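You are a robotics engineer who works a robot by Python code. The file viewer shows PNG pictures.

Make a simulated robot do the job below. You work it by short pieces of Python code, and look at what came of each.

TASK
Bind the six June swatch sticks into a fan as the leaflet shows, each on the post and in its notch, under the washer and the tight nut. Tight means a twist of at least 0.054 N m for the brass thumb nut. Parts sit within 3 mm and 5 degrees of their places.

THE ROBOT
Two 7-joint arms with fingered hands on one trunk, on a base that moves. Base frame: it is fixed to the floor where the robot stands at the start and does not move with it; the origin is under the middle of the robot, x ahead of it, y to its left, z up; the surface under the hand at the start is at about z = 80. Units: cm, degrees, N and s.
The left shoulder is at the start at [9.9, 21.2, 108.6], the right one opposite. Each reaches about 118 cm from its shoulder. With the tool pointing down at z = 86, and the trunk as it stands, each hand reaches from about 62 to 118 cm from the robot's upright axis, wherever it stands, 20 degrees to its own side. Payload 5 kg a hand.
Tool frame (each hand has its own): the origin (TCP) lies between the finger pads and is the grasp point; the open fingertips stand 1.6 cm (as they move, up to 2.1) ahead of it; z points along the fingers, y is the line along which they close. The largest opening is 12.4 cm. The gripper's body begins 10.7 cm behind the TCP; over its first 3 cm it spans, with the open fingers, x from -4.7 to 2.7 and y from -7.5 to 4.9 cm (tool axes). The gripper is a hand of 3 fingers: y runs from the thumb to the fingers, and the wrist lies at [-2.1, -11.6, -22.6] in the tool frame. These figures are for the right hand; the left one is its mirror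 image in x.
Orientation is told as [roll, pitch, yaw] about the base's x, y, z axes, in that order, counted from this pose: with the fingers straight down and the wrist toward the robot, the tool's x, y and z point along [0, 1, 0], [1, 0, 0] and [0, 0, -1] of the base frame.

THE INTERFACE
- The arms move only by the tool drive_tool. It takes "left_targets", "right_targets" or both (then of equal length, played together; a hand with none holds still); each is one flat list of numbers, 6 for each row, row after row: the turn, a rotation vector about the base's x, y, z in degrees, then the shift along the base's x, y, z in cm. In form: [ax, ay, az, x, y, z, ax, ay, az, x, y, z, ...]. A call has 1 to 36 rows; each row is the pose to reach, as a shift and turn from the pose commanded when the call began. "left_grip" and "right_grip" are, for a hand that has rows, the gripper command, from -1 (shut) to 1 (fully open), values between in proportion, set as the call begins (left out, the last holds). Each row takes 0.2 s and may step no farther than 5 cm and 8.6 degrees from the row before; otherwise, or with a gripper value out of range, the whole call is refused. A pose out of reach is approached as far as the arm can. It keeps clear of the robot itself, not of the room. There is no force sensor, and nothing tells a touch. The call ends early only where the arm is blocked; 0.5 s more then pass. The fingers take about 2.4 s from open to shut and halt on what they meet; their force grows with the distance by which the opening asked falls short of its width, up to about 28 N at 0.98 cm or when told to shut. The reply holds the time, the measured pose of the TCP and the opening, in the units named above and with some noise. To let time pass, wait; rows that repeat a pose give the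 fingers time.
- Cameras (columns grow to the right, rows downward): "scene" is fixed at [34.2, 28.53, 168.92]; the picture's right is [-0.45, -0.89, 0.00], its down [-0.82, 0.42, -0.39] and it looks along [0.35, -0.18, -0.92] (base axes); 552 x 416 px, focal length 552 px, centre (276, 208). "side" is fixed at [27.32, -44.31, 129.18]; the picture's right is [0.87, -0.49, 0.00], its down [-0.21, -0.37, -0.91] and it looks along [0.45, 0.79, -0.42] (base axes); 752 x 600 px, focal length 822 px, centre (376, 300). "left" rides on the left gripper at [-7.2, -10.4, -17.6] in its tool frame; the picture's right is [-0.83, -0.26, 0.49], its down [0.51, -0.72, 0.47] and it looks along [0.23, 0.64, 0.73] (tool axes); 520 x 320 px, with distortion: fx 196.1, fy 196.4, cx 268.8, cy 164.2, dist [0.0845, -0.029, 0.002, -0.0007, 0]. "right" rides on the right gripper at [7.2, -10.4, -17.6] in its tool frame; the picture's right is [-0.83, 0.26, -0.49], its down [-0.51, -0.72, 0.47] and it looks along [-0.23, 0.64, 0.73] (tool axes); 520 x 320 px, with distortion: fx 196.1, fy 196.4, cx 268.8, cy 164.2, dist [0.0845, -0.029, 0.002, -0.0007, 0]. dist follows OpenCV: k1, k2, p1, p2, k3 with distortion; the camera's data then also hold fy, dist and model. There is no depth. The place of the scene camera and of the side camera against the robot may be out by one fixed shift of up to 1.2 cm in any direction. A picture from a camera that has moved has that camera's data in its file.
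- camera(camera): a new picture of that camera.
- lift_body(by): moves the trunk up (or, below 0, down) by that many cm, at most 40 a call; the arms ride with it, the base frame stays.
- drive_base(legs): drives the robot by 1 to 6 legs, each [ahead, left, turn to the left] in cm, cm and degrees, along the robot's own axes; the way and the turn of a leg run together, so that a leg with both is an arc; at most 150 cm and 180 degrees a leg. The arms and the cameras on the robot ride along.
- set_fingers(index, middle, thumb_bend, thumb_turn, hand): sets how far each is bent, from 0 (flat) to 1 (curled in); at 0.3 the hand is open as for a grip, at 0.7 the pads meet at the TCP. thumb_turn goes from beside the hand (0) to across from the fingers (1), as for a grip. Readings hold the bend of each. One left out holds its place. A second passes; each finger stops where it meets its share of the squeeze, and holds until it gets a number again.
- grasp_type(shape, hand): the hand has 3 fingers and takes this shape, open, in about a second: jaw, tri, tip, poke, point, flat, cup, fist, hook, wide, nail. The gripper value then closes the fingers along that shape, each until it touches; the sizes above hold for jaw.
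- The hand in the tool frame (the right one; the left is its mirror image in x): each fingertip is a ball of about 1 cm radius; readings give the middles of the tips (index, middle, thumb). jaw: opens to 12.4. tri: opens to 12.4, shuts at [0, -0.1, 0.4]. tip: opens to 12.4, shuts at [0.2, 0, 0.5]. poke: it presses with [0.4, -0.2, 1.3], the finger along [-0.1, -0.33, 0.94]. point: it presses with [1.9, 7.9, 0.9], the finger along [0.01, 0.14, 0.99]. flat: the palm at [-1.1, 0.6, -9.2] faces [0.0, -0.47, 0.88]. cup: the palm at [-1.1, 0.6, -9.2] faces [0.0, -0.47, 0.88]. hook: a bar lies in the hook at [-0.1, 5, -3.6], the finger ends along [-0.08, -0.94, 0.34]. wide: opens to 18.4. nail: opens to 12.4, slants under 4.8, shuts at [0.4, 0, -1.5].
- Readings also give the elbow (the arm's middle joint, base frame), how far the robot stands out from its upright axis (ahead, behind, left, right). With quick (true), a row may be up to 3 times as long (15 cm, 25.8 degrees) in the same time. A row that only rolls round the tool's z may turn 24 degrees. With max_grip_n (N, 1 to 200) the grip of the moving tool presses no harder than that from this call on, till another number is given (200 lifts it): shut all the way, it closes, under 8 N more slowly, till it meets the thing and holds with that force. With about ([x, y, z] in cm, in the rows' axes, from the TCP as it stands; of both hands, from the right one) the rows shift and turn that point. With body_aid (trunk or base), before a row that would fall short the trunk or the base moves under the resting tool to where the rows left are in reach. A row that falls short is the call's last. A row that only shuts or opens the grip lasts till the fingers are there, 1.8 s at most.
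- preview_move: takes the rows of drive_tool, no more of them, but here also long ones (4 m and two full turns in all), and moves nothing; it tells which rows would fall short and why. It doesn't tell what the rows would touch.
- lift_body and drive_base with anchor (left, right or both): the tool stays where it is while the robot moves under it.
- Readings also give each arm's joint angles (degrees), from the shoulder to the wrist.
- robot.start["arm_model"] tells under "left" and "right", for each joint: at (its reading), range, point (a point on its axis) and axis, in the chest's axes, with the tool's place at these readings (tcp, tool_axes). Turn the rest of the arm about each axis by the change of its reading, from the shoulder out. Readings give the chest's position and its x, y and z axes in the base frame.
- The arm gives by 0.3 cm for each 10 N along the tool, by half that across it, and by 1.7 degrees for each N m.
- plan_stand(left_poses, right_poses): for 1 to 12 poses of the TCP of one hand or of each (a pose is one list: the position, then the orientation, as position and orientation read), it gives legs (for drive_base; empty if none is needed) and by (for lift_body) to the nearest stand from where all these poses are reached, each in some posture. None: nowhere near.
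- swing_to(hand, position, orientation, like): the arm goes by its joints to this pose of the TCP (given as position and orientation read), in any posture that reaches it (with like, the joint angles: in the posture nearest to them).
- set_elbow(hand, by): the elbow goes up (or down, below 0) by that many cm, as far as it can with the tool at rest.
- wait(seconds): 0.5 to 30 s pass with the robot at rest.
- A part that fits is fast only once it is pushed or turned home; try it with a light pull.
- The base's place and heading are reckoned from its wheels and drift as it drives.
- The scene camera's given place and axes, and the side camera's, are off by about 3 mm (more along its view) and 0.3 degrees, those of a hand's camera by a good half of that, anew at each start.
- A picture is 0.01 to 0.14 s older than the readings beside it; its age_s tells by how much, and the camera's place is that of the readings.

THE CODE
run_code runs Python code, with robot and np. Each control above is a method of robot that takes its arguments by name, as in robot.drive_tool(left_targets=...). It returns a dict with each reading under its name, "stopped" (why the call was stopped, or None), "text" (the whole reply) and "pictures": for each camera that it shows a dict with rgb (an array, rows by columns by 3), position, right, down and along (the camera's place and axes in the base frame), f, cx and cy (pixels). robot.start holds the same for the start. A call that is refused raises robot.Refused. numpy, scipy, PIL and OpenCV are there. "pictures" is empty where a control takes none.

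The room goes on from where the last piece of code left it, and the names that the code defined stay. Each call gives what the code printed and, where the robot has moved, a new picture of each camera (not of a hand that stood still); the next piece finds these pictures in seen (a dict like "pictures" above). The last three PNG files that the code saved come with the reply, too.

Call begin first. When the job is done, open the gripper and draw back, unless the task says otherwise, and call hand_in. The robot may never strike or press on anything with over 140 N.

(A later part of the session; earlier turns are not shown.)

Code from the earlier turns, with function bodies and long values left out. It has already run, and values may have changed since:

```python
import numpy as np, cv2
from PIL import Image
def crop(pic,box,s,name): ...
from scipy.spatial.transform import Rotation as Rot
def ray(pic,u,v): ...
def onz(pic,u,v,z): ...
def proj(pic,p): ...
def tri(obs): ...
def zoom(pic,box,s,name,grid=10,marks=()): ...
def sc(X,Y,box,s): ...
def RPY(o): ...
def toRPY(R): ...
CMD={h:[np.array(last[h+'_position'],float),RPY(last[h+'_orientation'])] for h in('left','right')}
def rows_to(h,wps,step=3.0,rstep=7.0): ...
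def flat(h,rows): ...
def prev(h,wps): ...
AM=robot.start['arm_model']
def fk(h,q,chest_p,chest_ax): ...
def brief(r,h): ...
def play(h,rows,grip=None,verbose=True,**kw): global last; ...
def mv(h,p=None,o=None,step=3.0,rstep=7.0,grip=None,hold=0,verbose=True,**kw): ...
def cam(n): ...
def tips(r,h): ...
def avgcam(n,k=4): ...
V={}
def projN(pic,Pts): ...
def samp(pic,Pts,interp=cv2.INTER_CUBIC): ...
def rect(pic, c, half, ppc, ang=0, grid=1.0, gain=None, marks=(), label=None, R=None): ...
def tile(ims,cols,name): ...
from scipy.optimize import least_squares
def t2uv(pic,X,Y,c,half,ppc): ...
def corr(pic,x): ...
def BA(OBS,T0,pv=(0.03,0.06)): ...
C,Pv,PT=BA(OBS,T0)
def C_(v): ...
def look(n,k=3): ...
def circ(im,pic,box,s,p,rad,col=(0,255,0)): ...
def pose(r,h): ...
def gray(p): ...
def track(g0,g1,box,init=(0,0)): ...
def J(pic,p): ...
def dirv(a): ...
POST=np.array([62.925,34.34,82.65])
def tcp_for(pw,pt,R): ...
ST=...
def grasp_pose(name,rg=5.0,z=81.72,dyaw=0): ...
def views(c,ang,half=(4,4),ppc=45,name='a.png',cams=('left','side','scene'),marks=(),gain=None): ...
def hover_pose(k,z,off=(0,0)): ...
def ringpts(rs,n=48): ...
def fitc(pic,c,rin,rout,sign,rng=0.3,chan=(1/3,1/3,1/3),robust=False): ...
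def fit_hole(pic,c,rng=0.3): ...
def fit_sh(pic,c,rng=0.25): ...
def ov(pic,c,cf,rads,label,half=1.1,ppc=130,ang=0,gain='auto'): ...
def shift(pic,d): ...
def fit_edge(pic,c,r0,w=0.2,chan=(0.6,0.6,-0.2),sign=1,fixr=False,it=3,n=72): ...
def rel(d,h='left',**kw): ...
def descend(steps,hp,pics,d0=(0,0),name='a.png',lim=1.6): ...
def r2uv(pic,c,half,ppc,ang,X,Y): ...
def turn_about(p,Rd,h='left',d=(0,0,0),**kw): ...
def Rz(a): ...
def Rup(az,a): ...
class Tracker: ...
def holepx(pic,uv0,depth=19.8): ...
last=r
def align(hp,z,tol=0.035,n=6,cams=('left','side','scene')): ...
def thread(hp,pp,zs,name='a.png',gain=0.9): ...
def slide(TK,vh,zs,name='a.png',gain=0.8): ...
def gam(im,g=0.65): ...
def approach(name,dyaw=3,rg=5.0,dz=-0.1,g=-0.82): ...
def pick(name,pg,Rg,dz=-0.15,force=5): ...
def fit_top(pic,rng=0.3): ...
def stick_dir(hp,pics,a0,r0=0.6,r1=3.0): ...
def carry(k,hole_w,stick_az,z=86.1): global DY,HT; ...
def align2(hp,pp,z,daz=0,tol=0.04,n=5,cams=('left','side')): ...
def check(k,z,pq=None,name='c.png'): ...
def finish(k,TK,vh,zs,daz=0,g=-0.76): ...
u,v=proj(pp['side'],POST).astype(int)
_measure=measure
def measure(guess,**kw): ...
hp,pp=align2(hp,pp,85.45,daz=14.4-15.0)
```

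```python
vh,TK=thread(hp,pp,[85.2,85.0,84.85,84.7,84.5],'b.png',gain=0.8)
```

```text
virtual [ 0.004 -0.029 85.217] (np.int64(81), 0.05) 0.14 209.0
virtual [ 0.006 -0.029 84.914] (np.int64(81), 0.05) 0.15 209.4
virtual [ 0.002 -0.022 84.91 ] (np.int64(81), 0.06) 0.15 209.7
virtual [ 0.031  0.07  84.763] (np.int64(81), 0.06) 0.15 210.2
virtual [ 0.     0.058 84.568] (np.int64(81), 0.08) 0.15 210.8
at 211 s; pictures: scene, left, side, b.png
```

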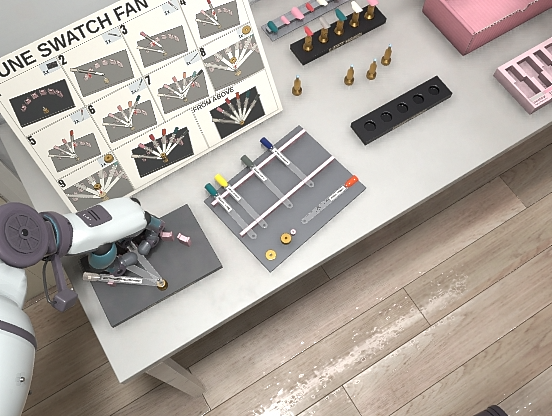

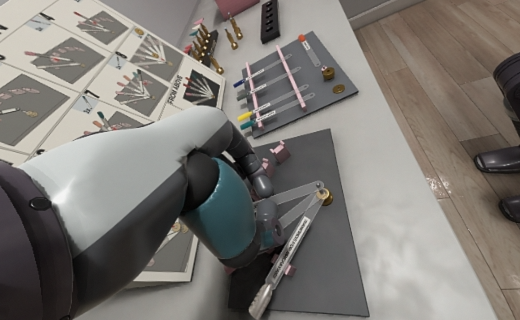

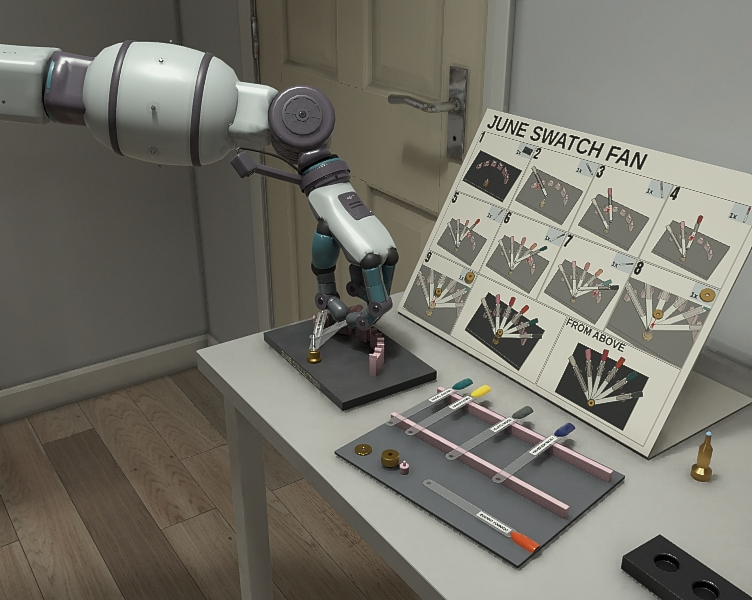

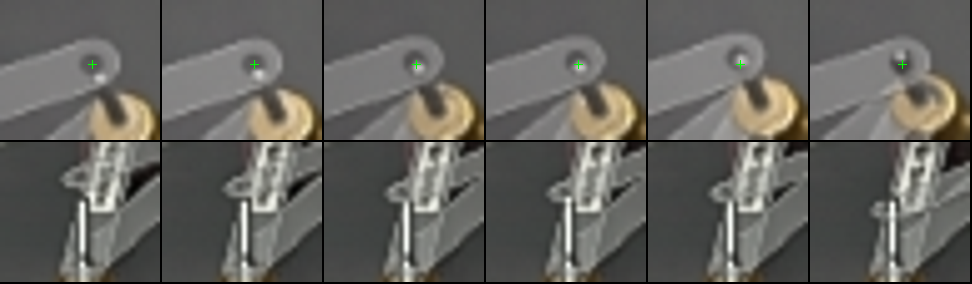

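```python
vh,pq=slide(TK,vh,[84.2,83.8])
pq=check(2,vh[2],pq); stick_dir(np.r_[POST[:2],vh[2]],pq,14.4,r0=2.6,r1=4.0)
```

```text
virtual [ 0.021 -0.005 83.978] (np.int64(81), 0.11) 0.15 211.5
virtual [-0.027 -0.059 83.955] (np.int64(81), 0.11) 0.15 211.9
dir 14.5 pitch 0.4 {'left': array([110.19,  13.4 ,  -0.  ]), 'side': array([97.52, 14.4 ,  0.05]), 'scene': array([152.47,  15.4 ,  -0.12])}
at 212 s; pictures: scene, left, side, a.png, c.png
```

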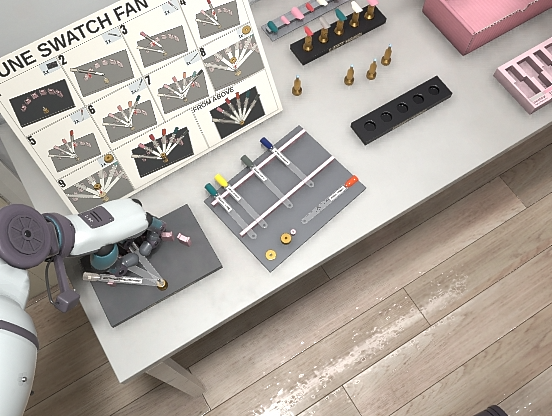

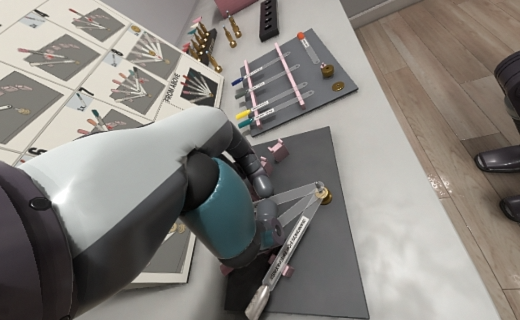

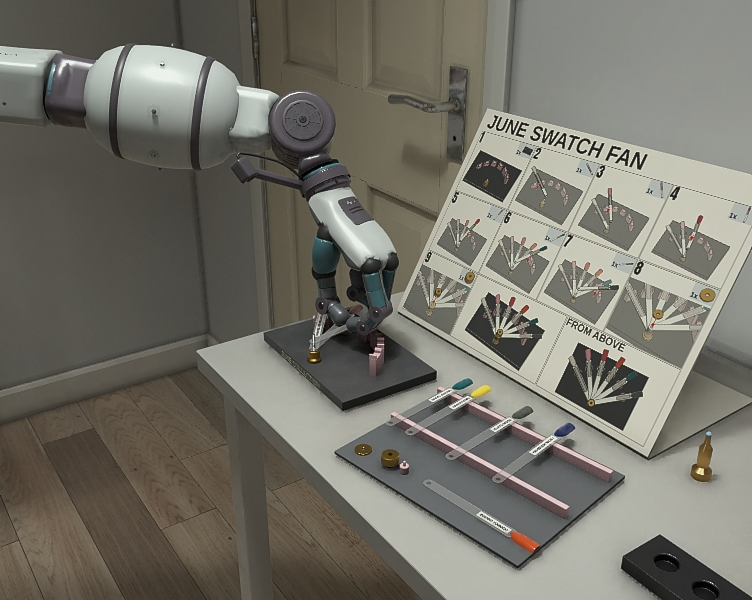

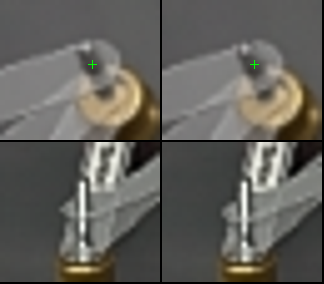

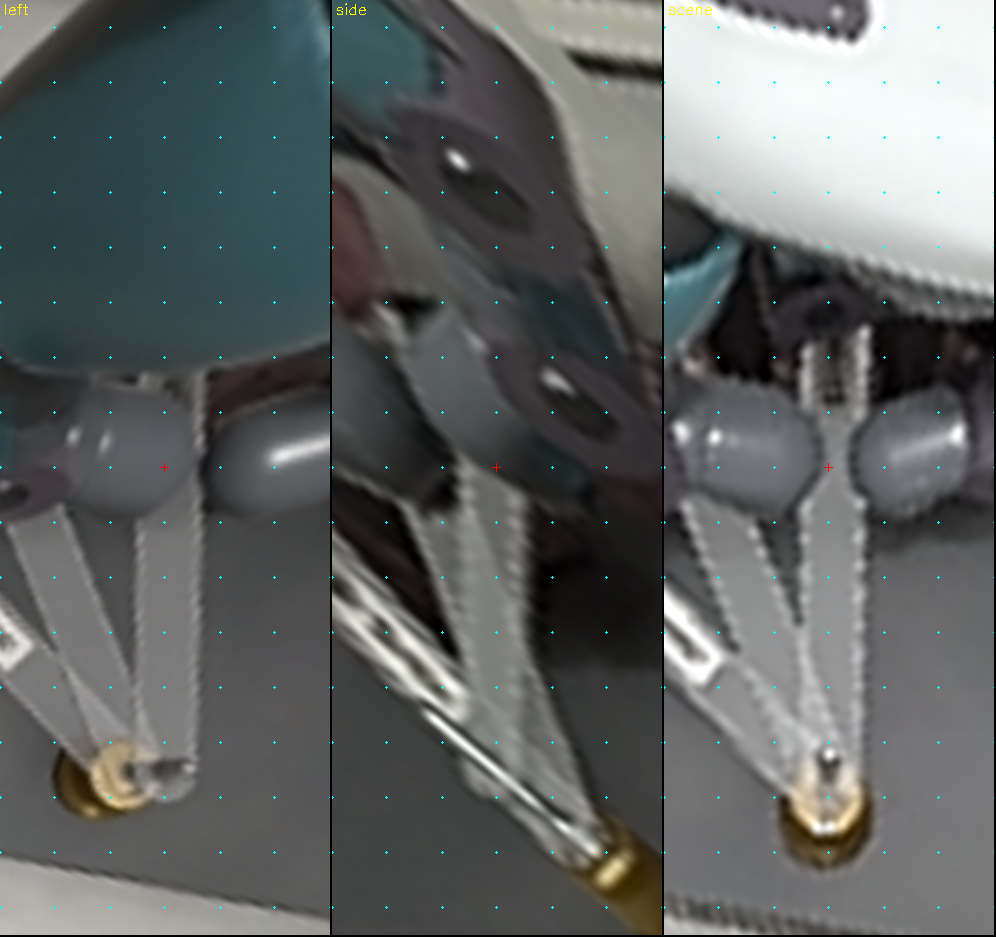

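```python
finish(2,TK,vh,[83.6,83.32],daz=0.7)
```

```text
virtual [-0.012 -0.058 83.696] (np.int64(81), 0.14) 0.15 213.0
virtual [-0.007  0.014 83.414] (np.int64(81), 0.17) 0.15 213.7
t=215.3 pos=[68.41, 35.79, 82.79] ori=[-6.5, 0.9, -67.5] w=1.47 bend=[0.73, 0.93, 0.5, 1.0] stop=None
t=217.7 pos=[68.27, 35.71, 87.74] ori=[-6.4, 0.9, -67.5] w=1.47 bend=[0.73, 0.93, 0.5, 1.0] stop=None
at 218 s; pictures: scene, left, side, a.png, c.png, b.png
```

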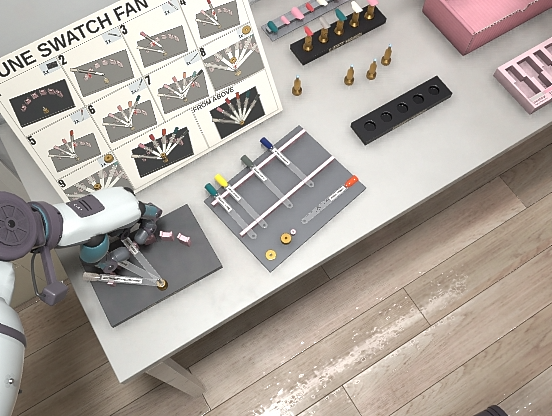

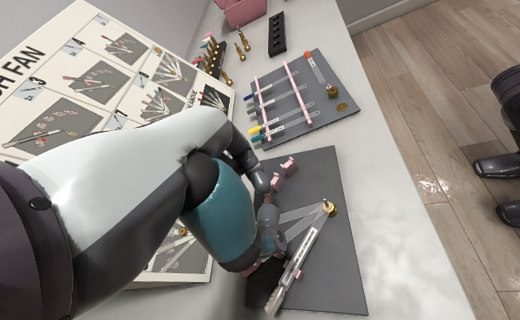

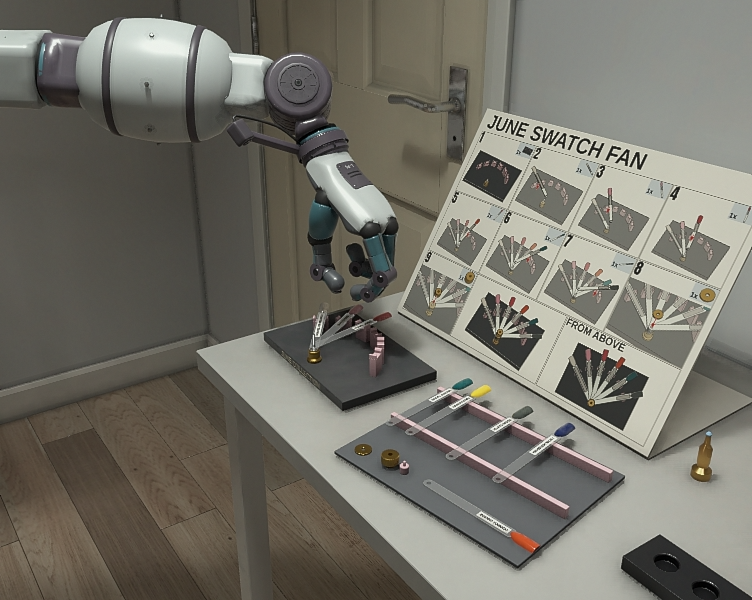

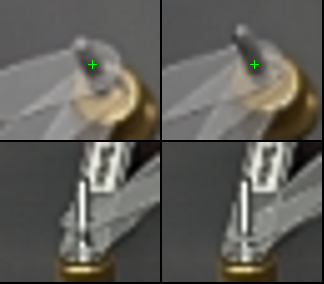

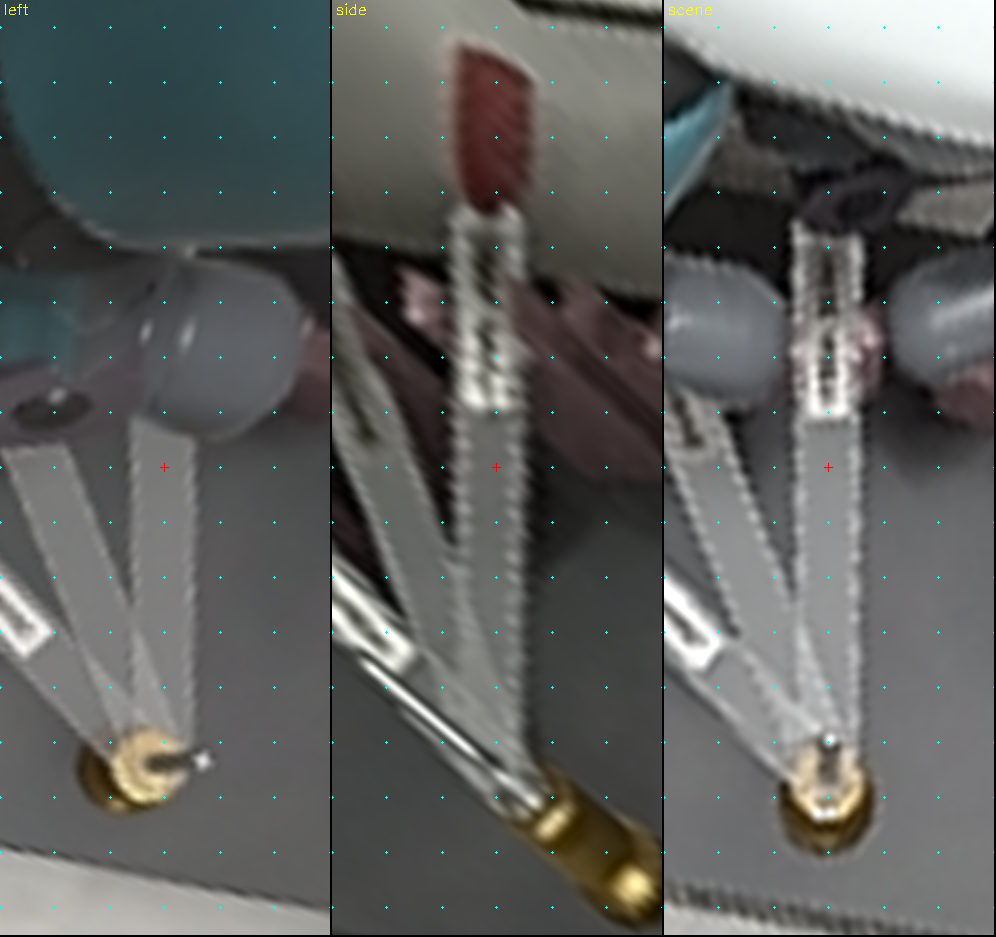

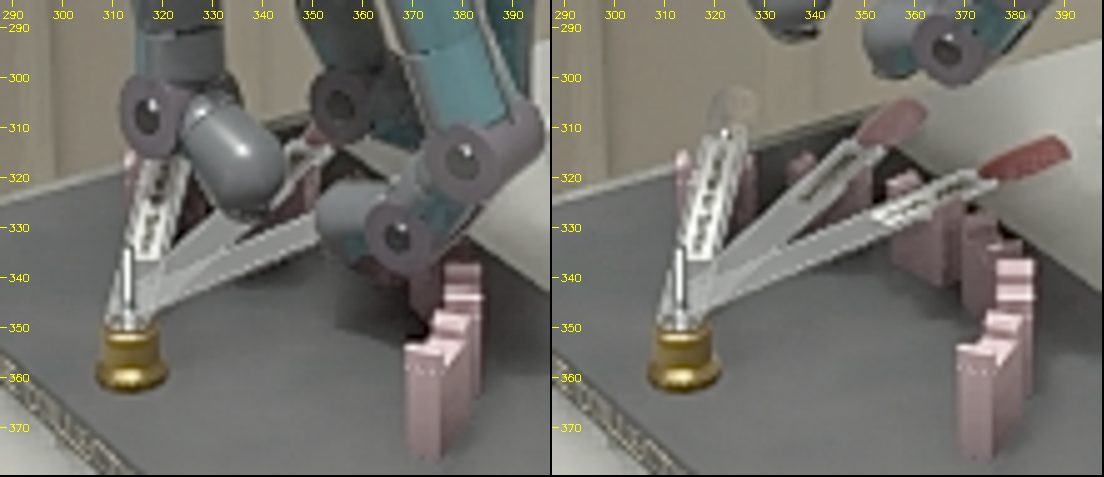

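```python
oa=-75.4; oh=PT['orange']+0.07*dirv(oa)
new_hole=oh+2.7*dirv(oa)-1.2*dirv(oa+90)
ST['orange']=(new_hole,oa)
pg,Rg=grasp_pose('orange',5.0,z=80.55,dyaw=7); print(pg,toRPY(Rg))
prev('left',[(np.r_[66,15,90],RPY([0,0,-110])),(pg+[0,0,6],Rg),(pg,Rg)])
Rd=RPY([0,0,oa+90])@Rot.from_euler('x',-15,degrees=True).as_matrix()
print(np.round(Rd,2),toRPY(Rd))
for t in last['right_fingertips']: print(Rd@np.array(t))
```

```text
[63.637  0.031 80.11 ] [   0.     0.  -158.4]
left hand would fall short: row 2, 3 (row 2: joint 2 at its end (1 is at the shoulder); short by 3.0 cm and 9.0 degrees; another posture of the arm reaches the last pose; with body_aid the robot looks for a place from which the rows are in reach)
left fingertips at the last pose, as now bent (base frame): [[61.8, -0.2, 81.7], [64.4, -1.0, 85.9], [65.2, 0.9, 81.8]]
[[-0.25  0.93  0.25]
 [ 0.97  0.24  0.07]
 [ 0.    0.26 -0.97]] [  0.  -15.   14.6]
[6.543 2.593 1.478]
[7.3   0.269 1.393]
[-6.644 -1.844 -2.013]
at 218 s; pictures: scene, side
```

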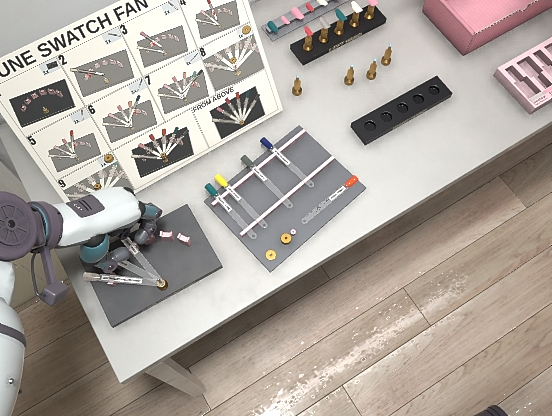

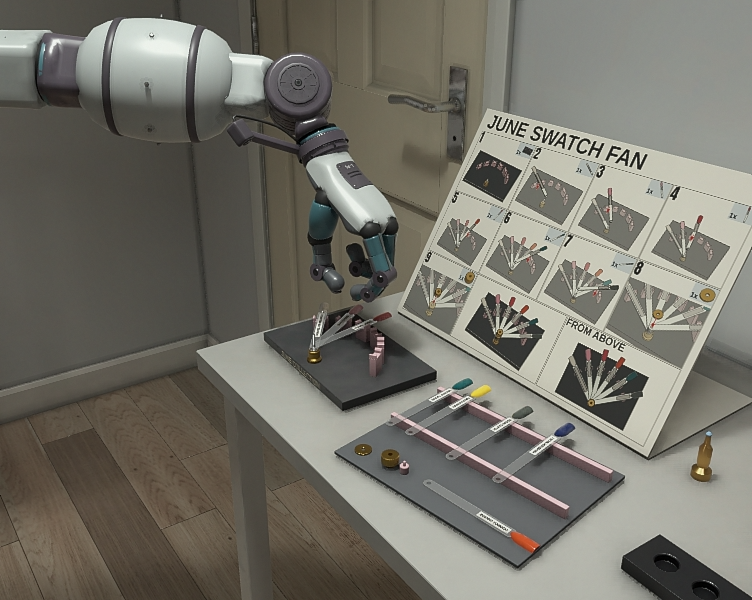

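```python
mv('left',[64,42,97],[0,0,-50])
robot.grasp_type(shape='nail',hand='right')
NPR=np.array([0.55,0.08,-0.44])
Ro=RPY([0,0,oa+90-7]); pw=oh+7.0*dirv(oa)-0.1*dirv(oa+90); pw[2]=80.52
po=tcp_for(pw,NPR,Ro); print(po)
Rr2=RPY([0,0,15+90-7]); pr2=tcp_for(np.r_[(PT['champ']+7*dirv(15))[:2],81.72],NPR,Rr2)
prev('right',[(po+[0,0,15],Ro),(po,Ro),(po+[0,0,4],Ro),(pr2+[0,0,3],Rr2),(pr2,Rr2)])
r=mv('right',po+[0,0,20],Ro,grip=-0.77)
r=mv('right',po+[0,0,4],Ro,step=2,hold=1); print(r['right_fingertips'],r['right_elbow'],r['right_joint angles'])
V['R1']=avgcam('right')
tile([rect(V['R1'],[63,10,80.72],(6,10),50,ang=14.6,marks=[PT['washer'],PT['orange']],label='right')],1,'a.png')
```

```text
t=219.0 pos=[63.99, 42.01, 97.15] ori=[0.1, 0.1, -49.9] w=1.47 bend=[0.73, 0.93, 0.5, 1.0] stop=None
[64.241  0.912 80.08 ]
right hand would fall short: row 5, 6 (row 5: joint 7 at its end (1 is at the shoulder); short by 4.3 cm and 34.0 degrees; another posture of the arm reaches the last pose; with body_aid the robot looks for a place from which the rows are in reach)
right fingertips at the last pose, as now bent (base frame): [[74.3, 10.4, 80.8], [76.7, 3.2, 86.7], [76.4, -3.8, 80.9]]
t=223.4 pos=[64.18, 0.8, 99.9] ori=[-0.1, 0.0, 7.7] w=1.41 bend=[0.73, 0.93, 0.5, 1.0] stop=None
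t=225.6 pos=[64.28, 0.98, 84.04] ori=[0.0, 0.0, 7.8] w=1.41 bend=[0.73, 0.93, 0.5, 1.0] stop=None
[[0.59, 1.79, -1.37], [-1.32, -0.35, -5.74], [0.3, -1.74, -1.58]] [49.68, -47.02, 101.9] [114.6, 36.4, -82.1, 127.7, -133.0, 90.6, -99.8]
at 226 s; pictures: scene, right, left, side, a.png
```

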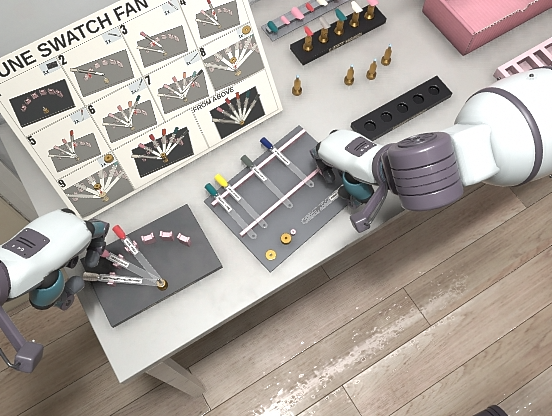

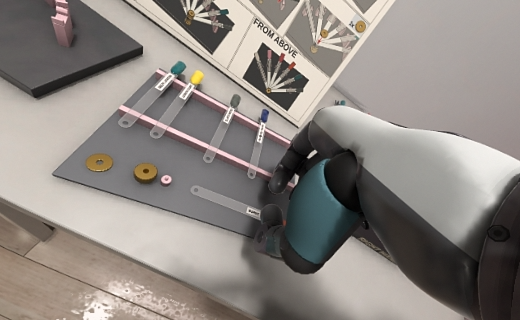

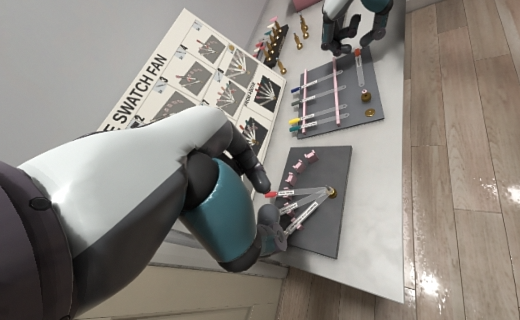

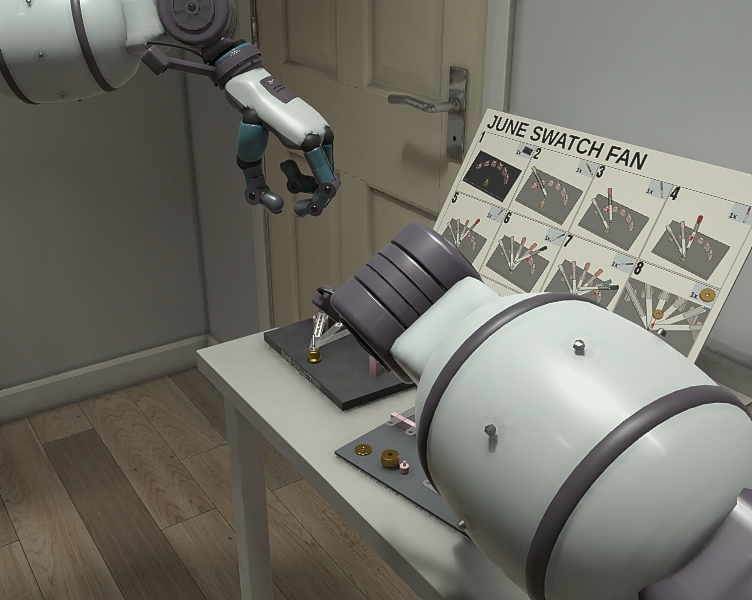

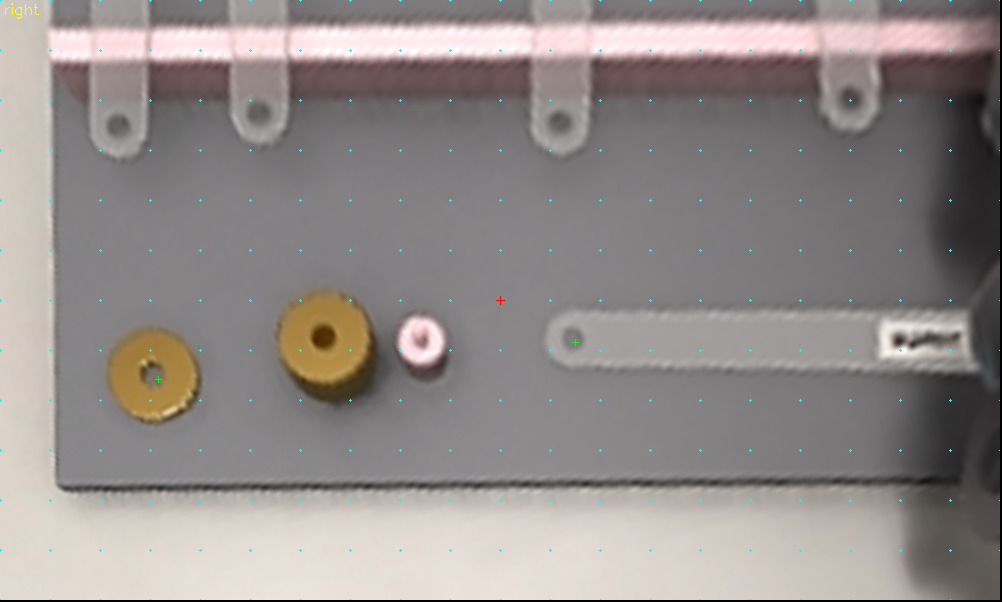

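```python
CP=np.array(last['chest position']); CA=last['chest axes']
def ik(h,p,R,q0,ez=None,w=0.002):
    rg=np.array(AM[h]['range'],float)
    def f(q):
        t,Rt,pts=fk(h,q,CP,CA)
        r=np.r_[t-p,np.degrees(Rot.from_matrix(Rt@R.T).as_rotvec())*0.5,(q-q0)*w]
        return r if ez is None else np.r_[r,(pts[3][2]-ez)*0.1]
    s=least_squares(f,np.clip(q0,rg[:,0]+1,rg[:,1]-1),bounds=(rg[:,0],rg[:,1]))
    return s.x,np.abs(s.fun[:6]).max(),fk(h,s.x,CP,CA)[2][3]
rng=np.random.default_rng(0); rg=np.array(AM['right']['range'],float)
for ez in(103,115,125):
    seen_=[]
    for i in range(25):
        q,e,el=ik('right',po,Ro,rng.uniform(rg[:,0],rg[:,1]),ez,w=1e-5)
        if e<0.05 and abs(el[2]-ez)<3 and not any(np.abs(q-s).max()<8 for s in seen_):
            seen_.append(q); q2=q.copy(); worst=0
            for t in np.linspace(0,1,10):
                q2,e2,el2=ik('right',po+(pr2-po)*t,RPY([0,0,7.6+90*t]),q2,ez,w=1e-3); worst=max(worst,e2)
            print(ez,np.round(q),np.round(el),'->',np.round(q2),np.round(el2),round(worst,2))
```

```text
103 [117.  37. -90. 127.  45. -86.  84.] [ 50. -47. 103.] -> [117.  31. -84.  89. 108. -64. -46.] [ 52. -43. 103.] 0.0
103 [-63. 143.  90. 127.  45. -86.  84.] [ 50. -47. 103.] -> [-60. 147.  91.  91. 111. -60. -47.] [ 52. -44. 105.] 0.61
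103 [ -63.  143.   90.  127. -135.   86.  -96.] [ 50. -47. 103.] -> [ -33.  147.   52.  114. -108.   17. -172.] [ 49. -45. 122.] 8.41
103 [ 117.   37.  -90.  127. -135.   86.  -96.] [ 50. -47. 103.] -> [ 155.   15. -147.   91. -164.  -35. -105.] [ 52. -32. 130.] 6.36
115 [-45. 146.  70. 127.  49. -74.  95.] [ 51. -45. 115.] -> [-56. 147.  85.  91. 116. -56. -49.] [ 52. -44. 108.] 0.65
115 [ 135.   34. -110.  127.   49.  -74.   95.] [ 51. -45. 115.] -> [ 135.   29. -110.   89.  130.  -49.  -56.] [ 53. -42. 115.] 0.0
115 [ 135.   34. -110.  127. -131.   74.  -85.] [ 51. -45. 115.] -> [ 155.   15. -147.   91. -164.  -35. -105.] [ 52. -32. 130.] 6.52
115 [ -45.  146.   70.  127. -131.   74.  -85.] [ 51. -45. 115.] -> [ -33.  147.   52.  114. -108.   16. -172.] [ 49. -45. 122.] 8.37
125 [ 150.   28. -125.  127. -128.   62.  -74.] [ 51. -41. 125.] -> [ 156.   15. -147.   91. -164.  -35. -105.] [ 52. -32. 130.] 3.9
125 [ 150.   28. -125.  127.   52.  -63.  106.] [ 51. -41. 125.] -> [ 149.   21. -133.   89.  158.  -40.  -74.] [ 52. -36. 125.] 0.0
at 226 s; pictures: none, as the robot has not moved
```

```python
mv('right',po+[0,0,15],Ro)
r=mv('right',[56,-18,104],Ro); q=np.array(r['right_joint angles']); print(q,r['right_elbow'])
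CP=np.array(last['chest position']); CA=last['chest axes']
for j6 in(60,40,20,0):
    q1=q.copy(); q1[5]=j6; t,Rt,pts=fk('right',q1,CP,CA); print(j6,np.round(t,1),np.round(toRPY(Rt),1),np.round(pts[5],1))
q2=q.copy(); q2[4]+=180; q2[5]*=-1; q2[6]+=180
print(np.round([fk('right',q+(q2-q)*s,CP,CA)[0] for s in np.linspace(0,1,9)],1))
```

```text
t=227.0 pos=[64.23, 0.91, 94.96] ori=[0.1, -0.1, 7.7] w=1.42 bend=[0.73, 0.93, 0.5, 1.0] stop=None
t=229.0 pos=[55.97, -17.89, 103.64] ori=[0.1, -0.2, 7.7] w=1.42 bend=[0.73, 0.93, 0.5, 1.0] stop=None
[ 127.1   62.7  -62.3  139.2 -102.3   94.1 -114.4] [34.69, -62.17, 111.31]
60 [ 56.2  -5.2 110.8] [ 22.8 -17.6  23.3] [ 44.8 -21.8 126.3]
40 [ 53.9   0.2 117.2] [ 34.9 -30.1  29.4] [ 44.8 -21.8 126.3]
20 [ 50.    3.1 124.4] [ 47.4 -43.5  32.9] [ 44.8 -21.8 126.3]
0 [ 45.    3.1 131.5] [ 62.7 -57.2  32.1] [ 44.8 -21.8 126.3]
[[ 56.  -18.1 103.8]
 [ 48.4  -5.3 107.3]
 [ 42.9   2.2 118. ]
 [ 44.5   3.4 130.1]
 [ 52.6   0.2 136.5]
 [ 62.   -4.7 133.9]
 [ 66.9  -9.3 124.2]
 [ 64.5 -13.5 112.5]
 [ 56.  -18.1 103.8]]
at 229 s; pictures: scene, right, side
```

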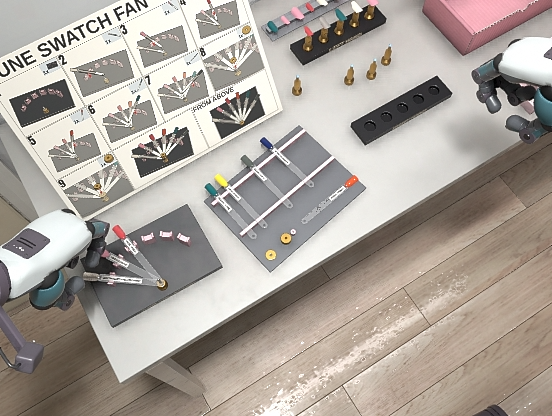

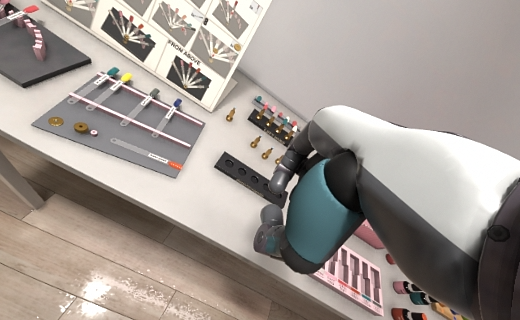

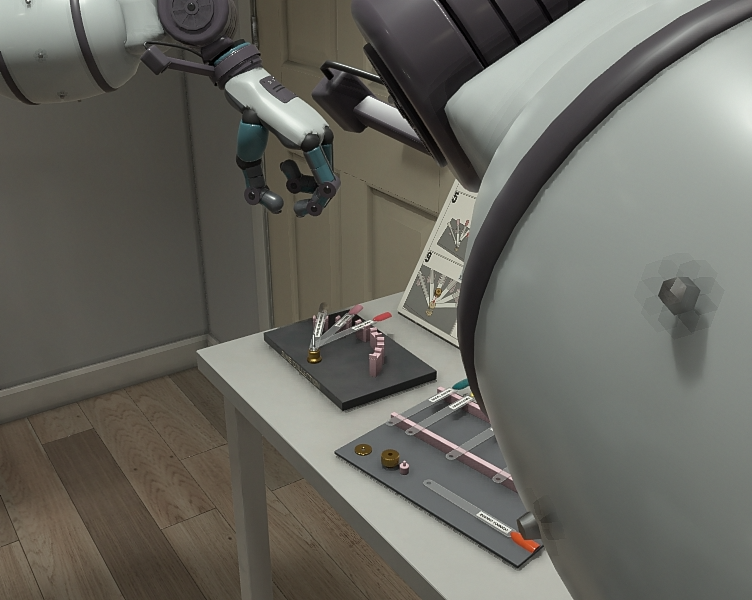

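```python
r=mv('right',[70,-20,105],Ro); q=np.array(r['right_joint angles']); print(q,r['right_elbow'])
CP=np.array(last['chest position']); CA=last['chest axes']
q2=q.copy(); q2[4]+=180; q2[5]*=-1; q2[6]+=180
for s in(0.2,0.4,0.62,0.8,1.0):
    qs=q+(q2-q)*s; t,Rt,_=fk('right',qs,CP,CA)
    r=robot.swing_to(hand='right',position=[float(x) for x in t],orientation=[float(x) for x in toRPY(Rt)],like=[float(x) for x in qs]); last=r
    print(np.round(t,1),np.round(qs),r['right_joint angles'],r['stopped'])
    CMD['right']=[t.copy(),Rt.copy()]
    if r['stopped'] or np.abs(np.array(r['right_joint angles'])-qs).max()>40: break
print(brief(r,'right'),CMD['right'][0],toRPY(CMD['right'][1]))
prev('right',[(po+[0,0,15],Ro),(po,Ro),(po+[0,0,4],Ro),(pr2+[0,0,3],Rr2),(pr2,Rr2)])
```

```text
t=230.5 pos=[69.95, -20.17, 105.02] ori=[0.2, 0.2, 7.8] w=1.42 bend=[0.73, 0.93, 0.5, 1.0] stop=None
[ 126.3   56.9  -65.3  119.7 -107.1   89.5 -128.2] [38.51, -59.28, 110.67]
[ 62.4  -1.3 116.4] [126.  57. -65. 120. -71.  54. -92.] [142.4, 59.2, -84.9, 119.5, -62.9, 45.3, -97.4] None
[ 64.9  -0.5 135.7] [126.  57. -65. 120. -35.  18. -56.] [128.2, 57.5, -68.3, 119.6, -30.5, 17.4, -60.4] None
[ 79.4 -11.7 136.6] [126.  57. -65. 120.   4. -21. -17.] [133.1, 58.5, -74.7, 119.7, -6.8, -21.3, -2.6] None
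[ 82.7 -17.8 120.9] [126.  57. -65. 120.  37. -54.  16.] [157.5, 58.6, -104.0, 119.7, 32.2, -43.0, 36.0] None
[ 70.  -20.1 105. ] [126.  57. -65. 120.  73. -90.  52.] [124.0, 56.5, -62.8, 119.9, 71.9, -90.5, 51.5] None
t=241.1 pos=[69.95, -20.09, 104.97] ori=[0.2, -0.1, 7.8] w=1.42 bend=[0.73, 0.93, 0.5, 1.0] stop=None [ 69.993 -20.107 105.043] [0.14  0.179 7.858]
every row is in reach
right fingertips at the last pose, as now bent (base frame): [[74.5, 5.1, 82.7], [76.7, 3.2, 87.0], [75.3, 1.6, 82.9]]
at 241 s; pictures: scene, right, side
```

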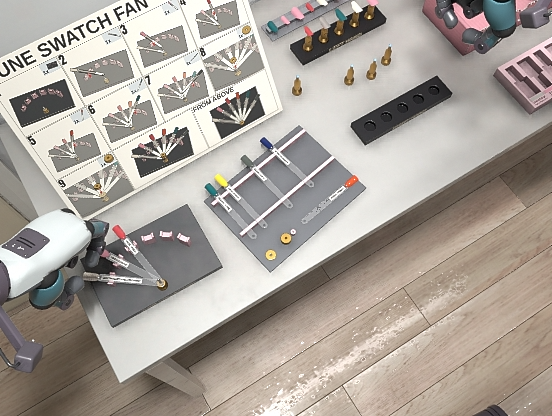

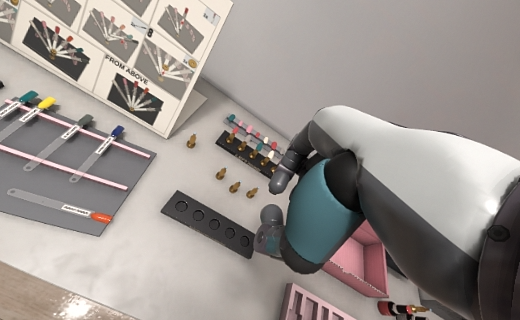

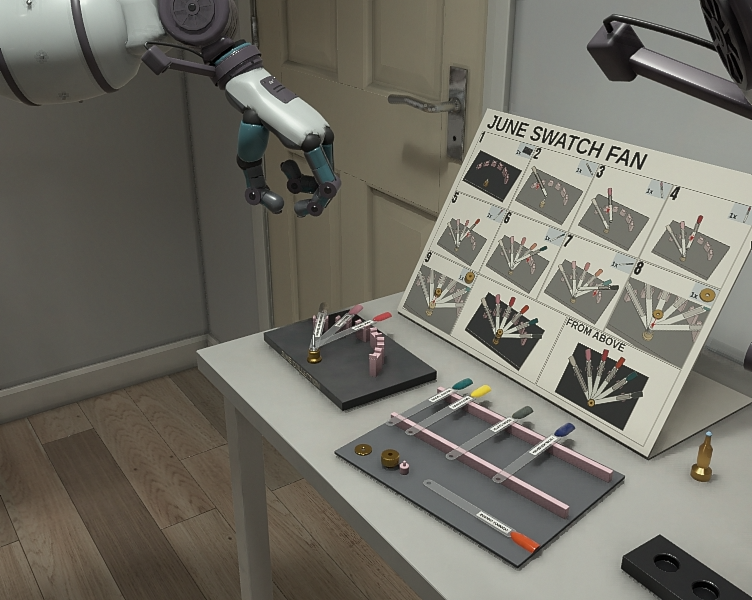

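```python
mv('right',po+[0,0,15],Ro)
mv('right',po+[0,0,3],Ro,step=2.5)
r=mv('right',po+[0,0,0.7],Ro,step=0.7,hold=1); print(r['right_fingertips'],r['right_elbow'],r['right_joint angles'])
c=oh+dirv(oa)*5
pp=views(c,oa,half=(7,5.5),ppc=45,cams=('right','scene'),marks=tips(r,'right'))
```

```text
t=243.2 pos=[64.15, 0.92, 95.16] ori=[0.1, -0.1, 7.8] w=1.42 bend=[0.73, 0.93, 0.5, 1.0] stop=None
t=244.7 pos=[64.19, 0.85, 83.25] ori=[0.2, 0.0, 7.9] w=1.42 bend=[0.73, 0.93, 0.5, 1.0] stop=None
t=246.0 pos=[64.23, 0.87, 80.69] ori=[0.2, 0.0, 7.9] w=1.42 bend=[0.73, 0.93, 0.5, 1.0] stop=None
[[0.59, 1.79, -1.37], [-1.32, -0.35, -5.74], [0.3, -1.74, -1.58]] [48.6, -46.69, 98.5] [109.2, 36.4, -80.9, 127.2, 42.4, -90.5, 78.8]
at 246 s; pictures: scene, right, side, a.png
```

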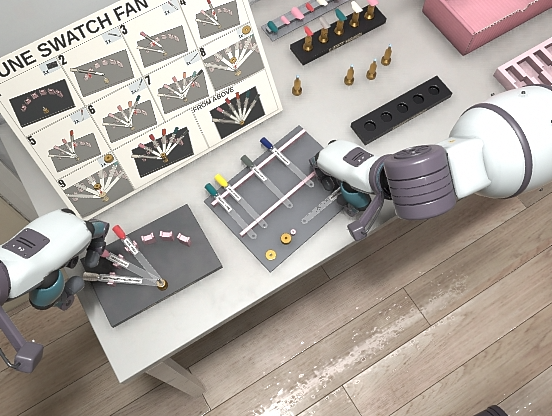

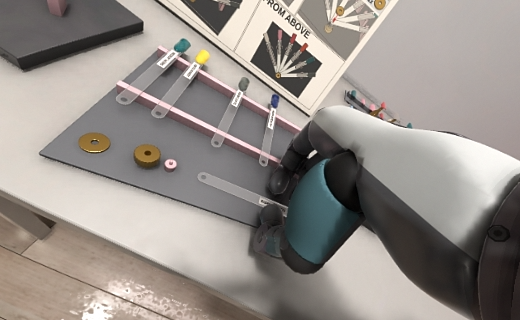

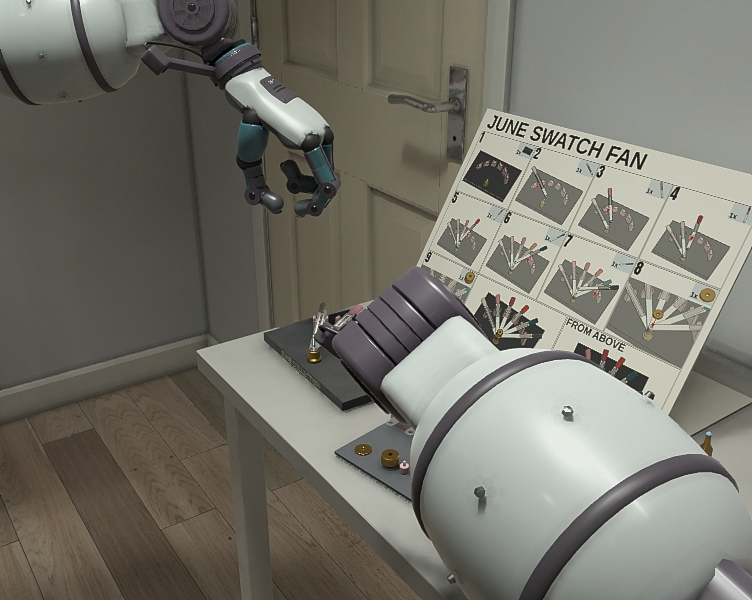

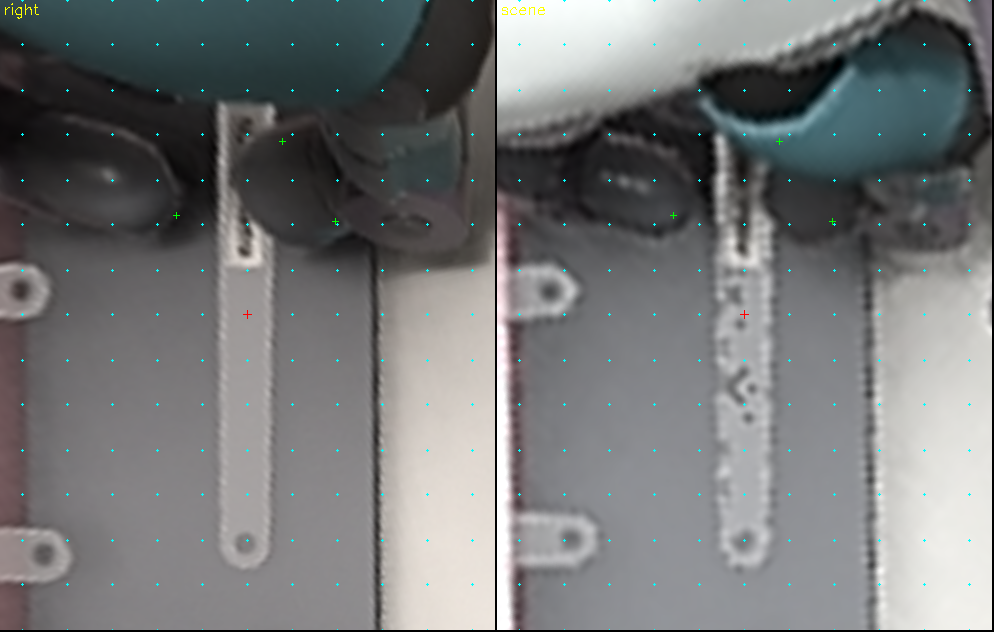

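```python
mv('right',po+[0,0,2.5],Ro)
r=robot.set_elbow(hand='right',by=12); last=r; print(r['right_elbow'],r['right_joint angles'],r['right_position'],r['stopped'])
r=mv('right',po+[0,0,0.7],Ro,step=0.7,hold=0)
for dz in(0.3,0.1,0.0,-0.1,-0.2):
    r=mv('right',po+[0,0,dz],Ro,step=0.2,verbose=False); print(round(po[2]+dz,2),r['right_position'],r['right_width'],r['right_fingertips'])
    if r['right_position'][2]-(po[2]+dz)>0.25: break
pp=views(c,oa,half=(7,5.5),ppc=45,cams=('right','scene'))
```

```text
t=246.7 pos=[64.31, 0.97, 82.53] ori=[0.2, 0.0, 7.9] w=1.42 bend=[0.73, 0.93, 0.5, 1.0] stop=None
[50.38, -46.48, 111.17] [129.0, 36.3, -99.4, 127.5, 50.0, -80.0, 89.4] [64.36, 0.97, 82.38] None
t=249.2 pos=[64.25, 1.06, 80.9] ori=[0.2, 0.0, 7.9] w=1.42 bend=[0.73, 0.93, 0.5, 1.0] stop=None
80.38 [64.27, 0.79, 80.32] 1.42 [[0.59, 1.79, -1.37], [-1.32, -0.35, -5.74], [0.3, -1.74, -1.58]]
80.18 [64.27, 0.95, 80.21] 1.42 [[0.59, 1.79, -1.37], [-1.32, -0.35, -5.74], [0.3, -1.74, -1.58]]
80.08 [64.12, 1.0, 80.12] 1.39 [[0.59, 1.79, -1.37], [-1.32, -0.35, -5.74], [0.3, -1.74, -1.58]]
79.98 [64.14, 1.03, 80.08] 1.41 [[0.55, 1.61, -1.48], [-1.32, -0.35, -5.74], [0.3, -1.74, -1.58]]
79.88 [64.18, 0.95, 80.05] 1.42 [[0.55, 1.61, -1.48], [-1.32, -0.35, -5.74], [0.3, -1.74, -1.58]]
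at 252 s; pictures: scene, right, side, a.png
```

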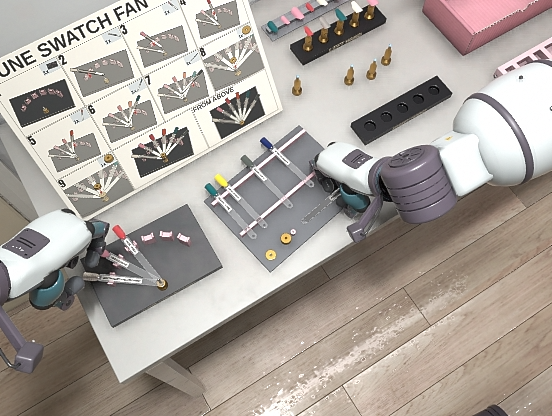

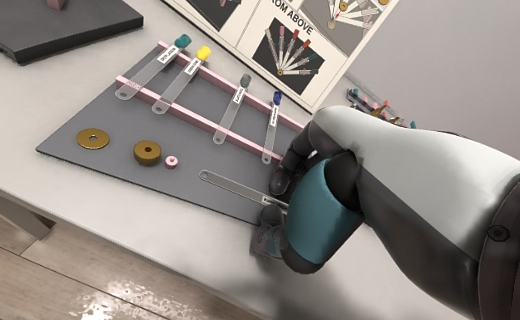

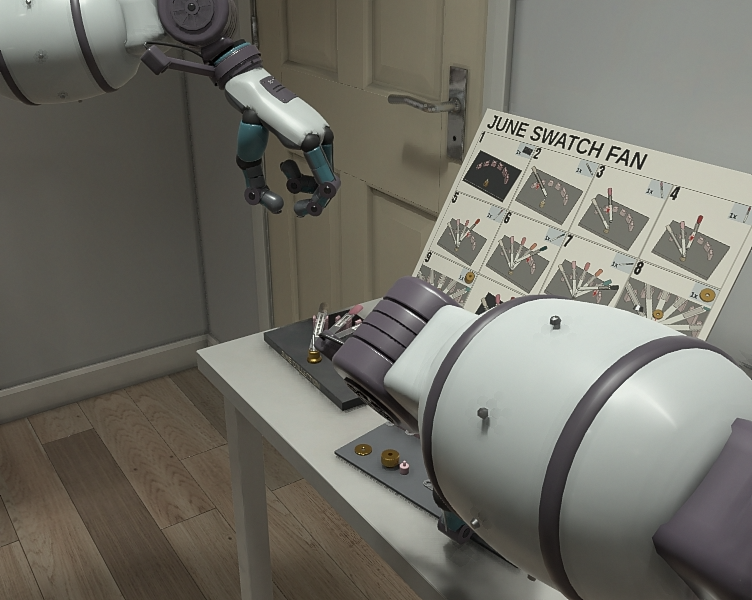

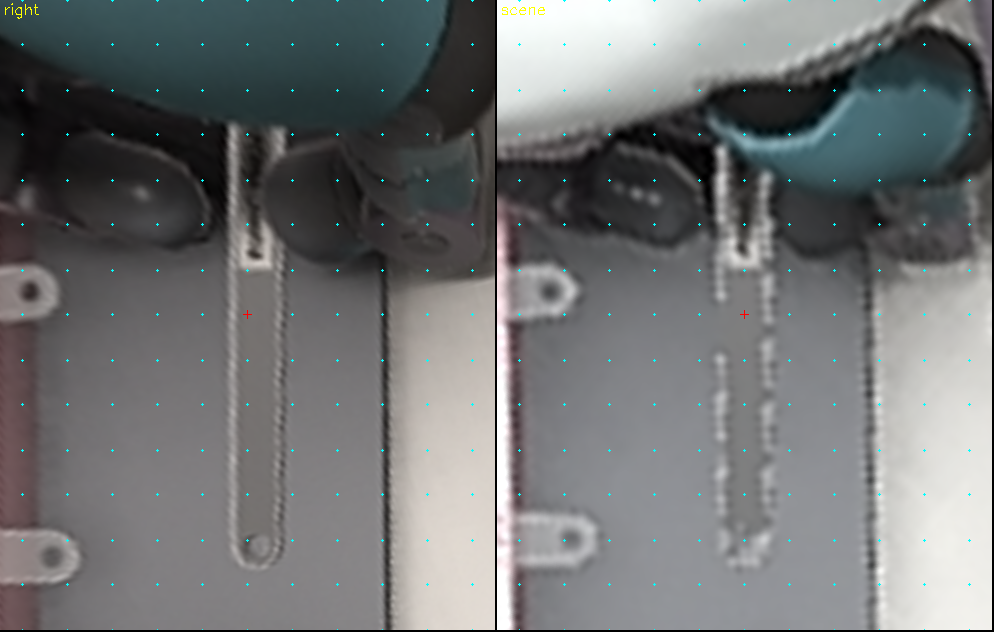

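```python
r=mv('right',grip=-1,hold=4,max_grip_n=5); print(r['right_fingertips'])
p2={n:look(n,2) for n in('right','scene')}
r=mv('right',po+[0,0,0.7],Ro,step=0.3); print(r['right_fingertips'])
p3={n:look(n,2) for n in('right','scene')}
tile([rect(p2[n],c,(7,3),45,ang=oa,label=n) for n in p2]+[rect(p3[n],c+[0,0,0.75],(7,3),45,ang=oa,label=n) for n in p3],4,'a.png')
```

```text
t=253.7 pos=[64.19, 0.98, 80.0] ori=[0.1, -0.2, 7.8] w=0.65 bend=[0.74, 0.98, 0.5, 1.0] stop=None
[[0.64, 1.25, -1.5], [-1.22, -0.42, -6.61], [0.35, -1.4, -1.7]]
t=254.7 pos=[64.3, 0.93, 80.78] ori=[0.0, -0.1, 7.8] w=0.62 bend=[0.74, 0.99, 0.5, 1.0] stop=None
[[0.64, 1.25, -1.5], [-1.29, -0.42, -6.82], [0.35, -1.4, -1.7]]
at 255 s; pictures: scene, right, side, a.png
```

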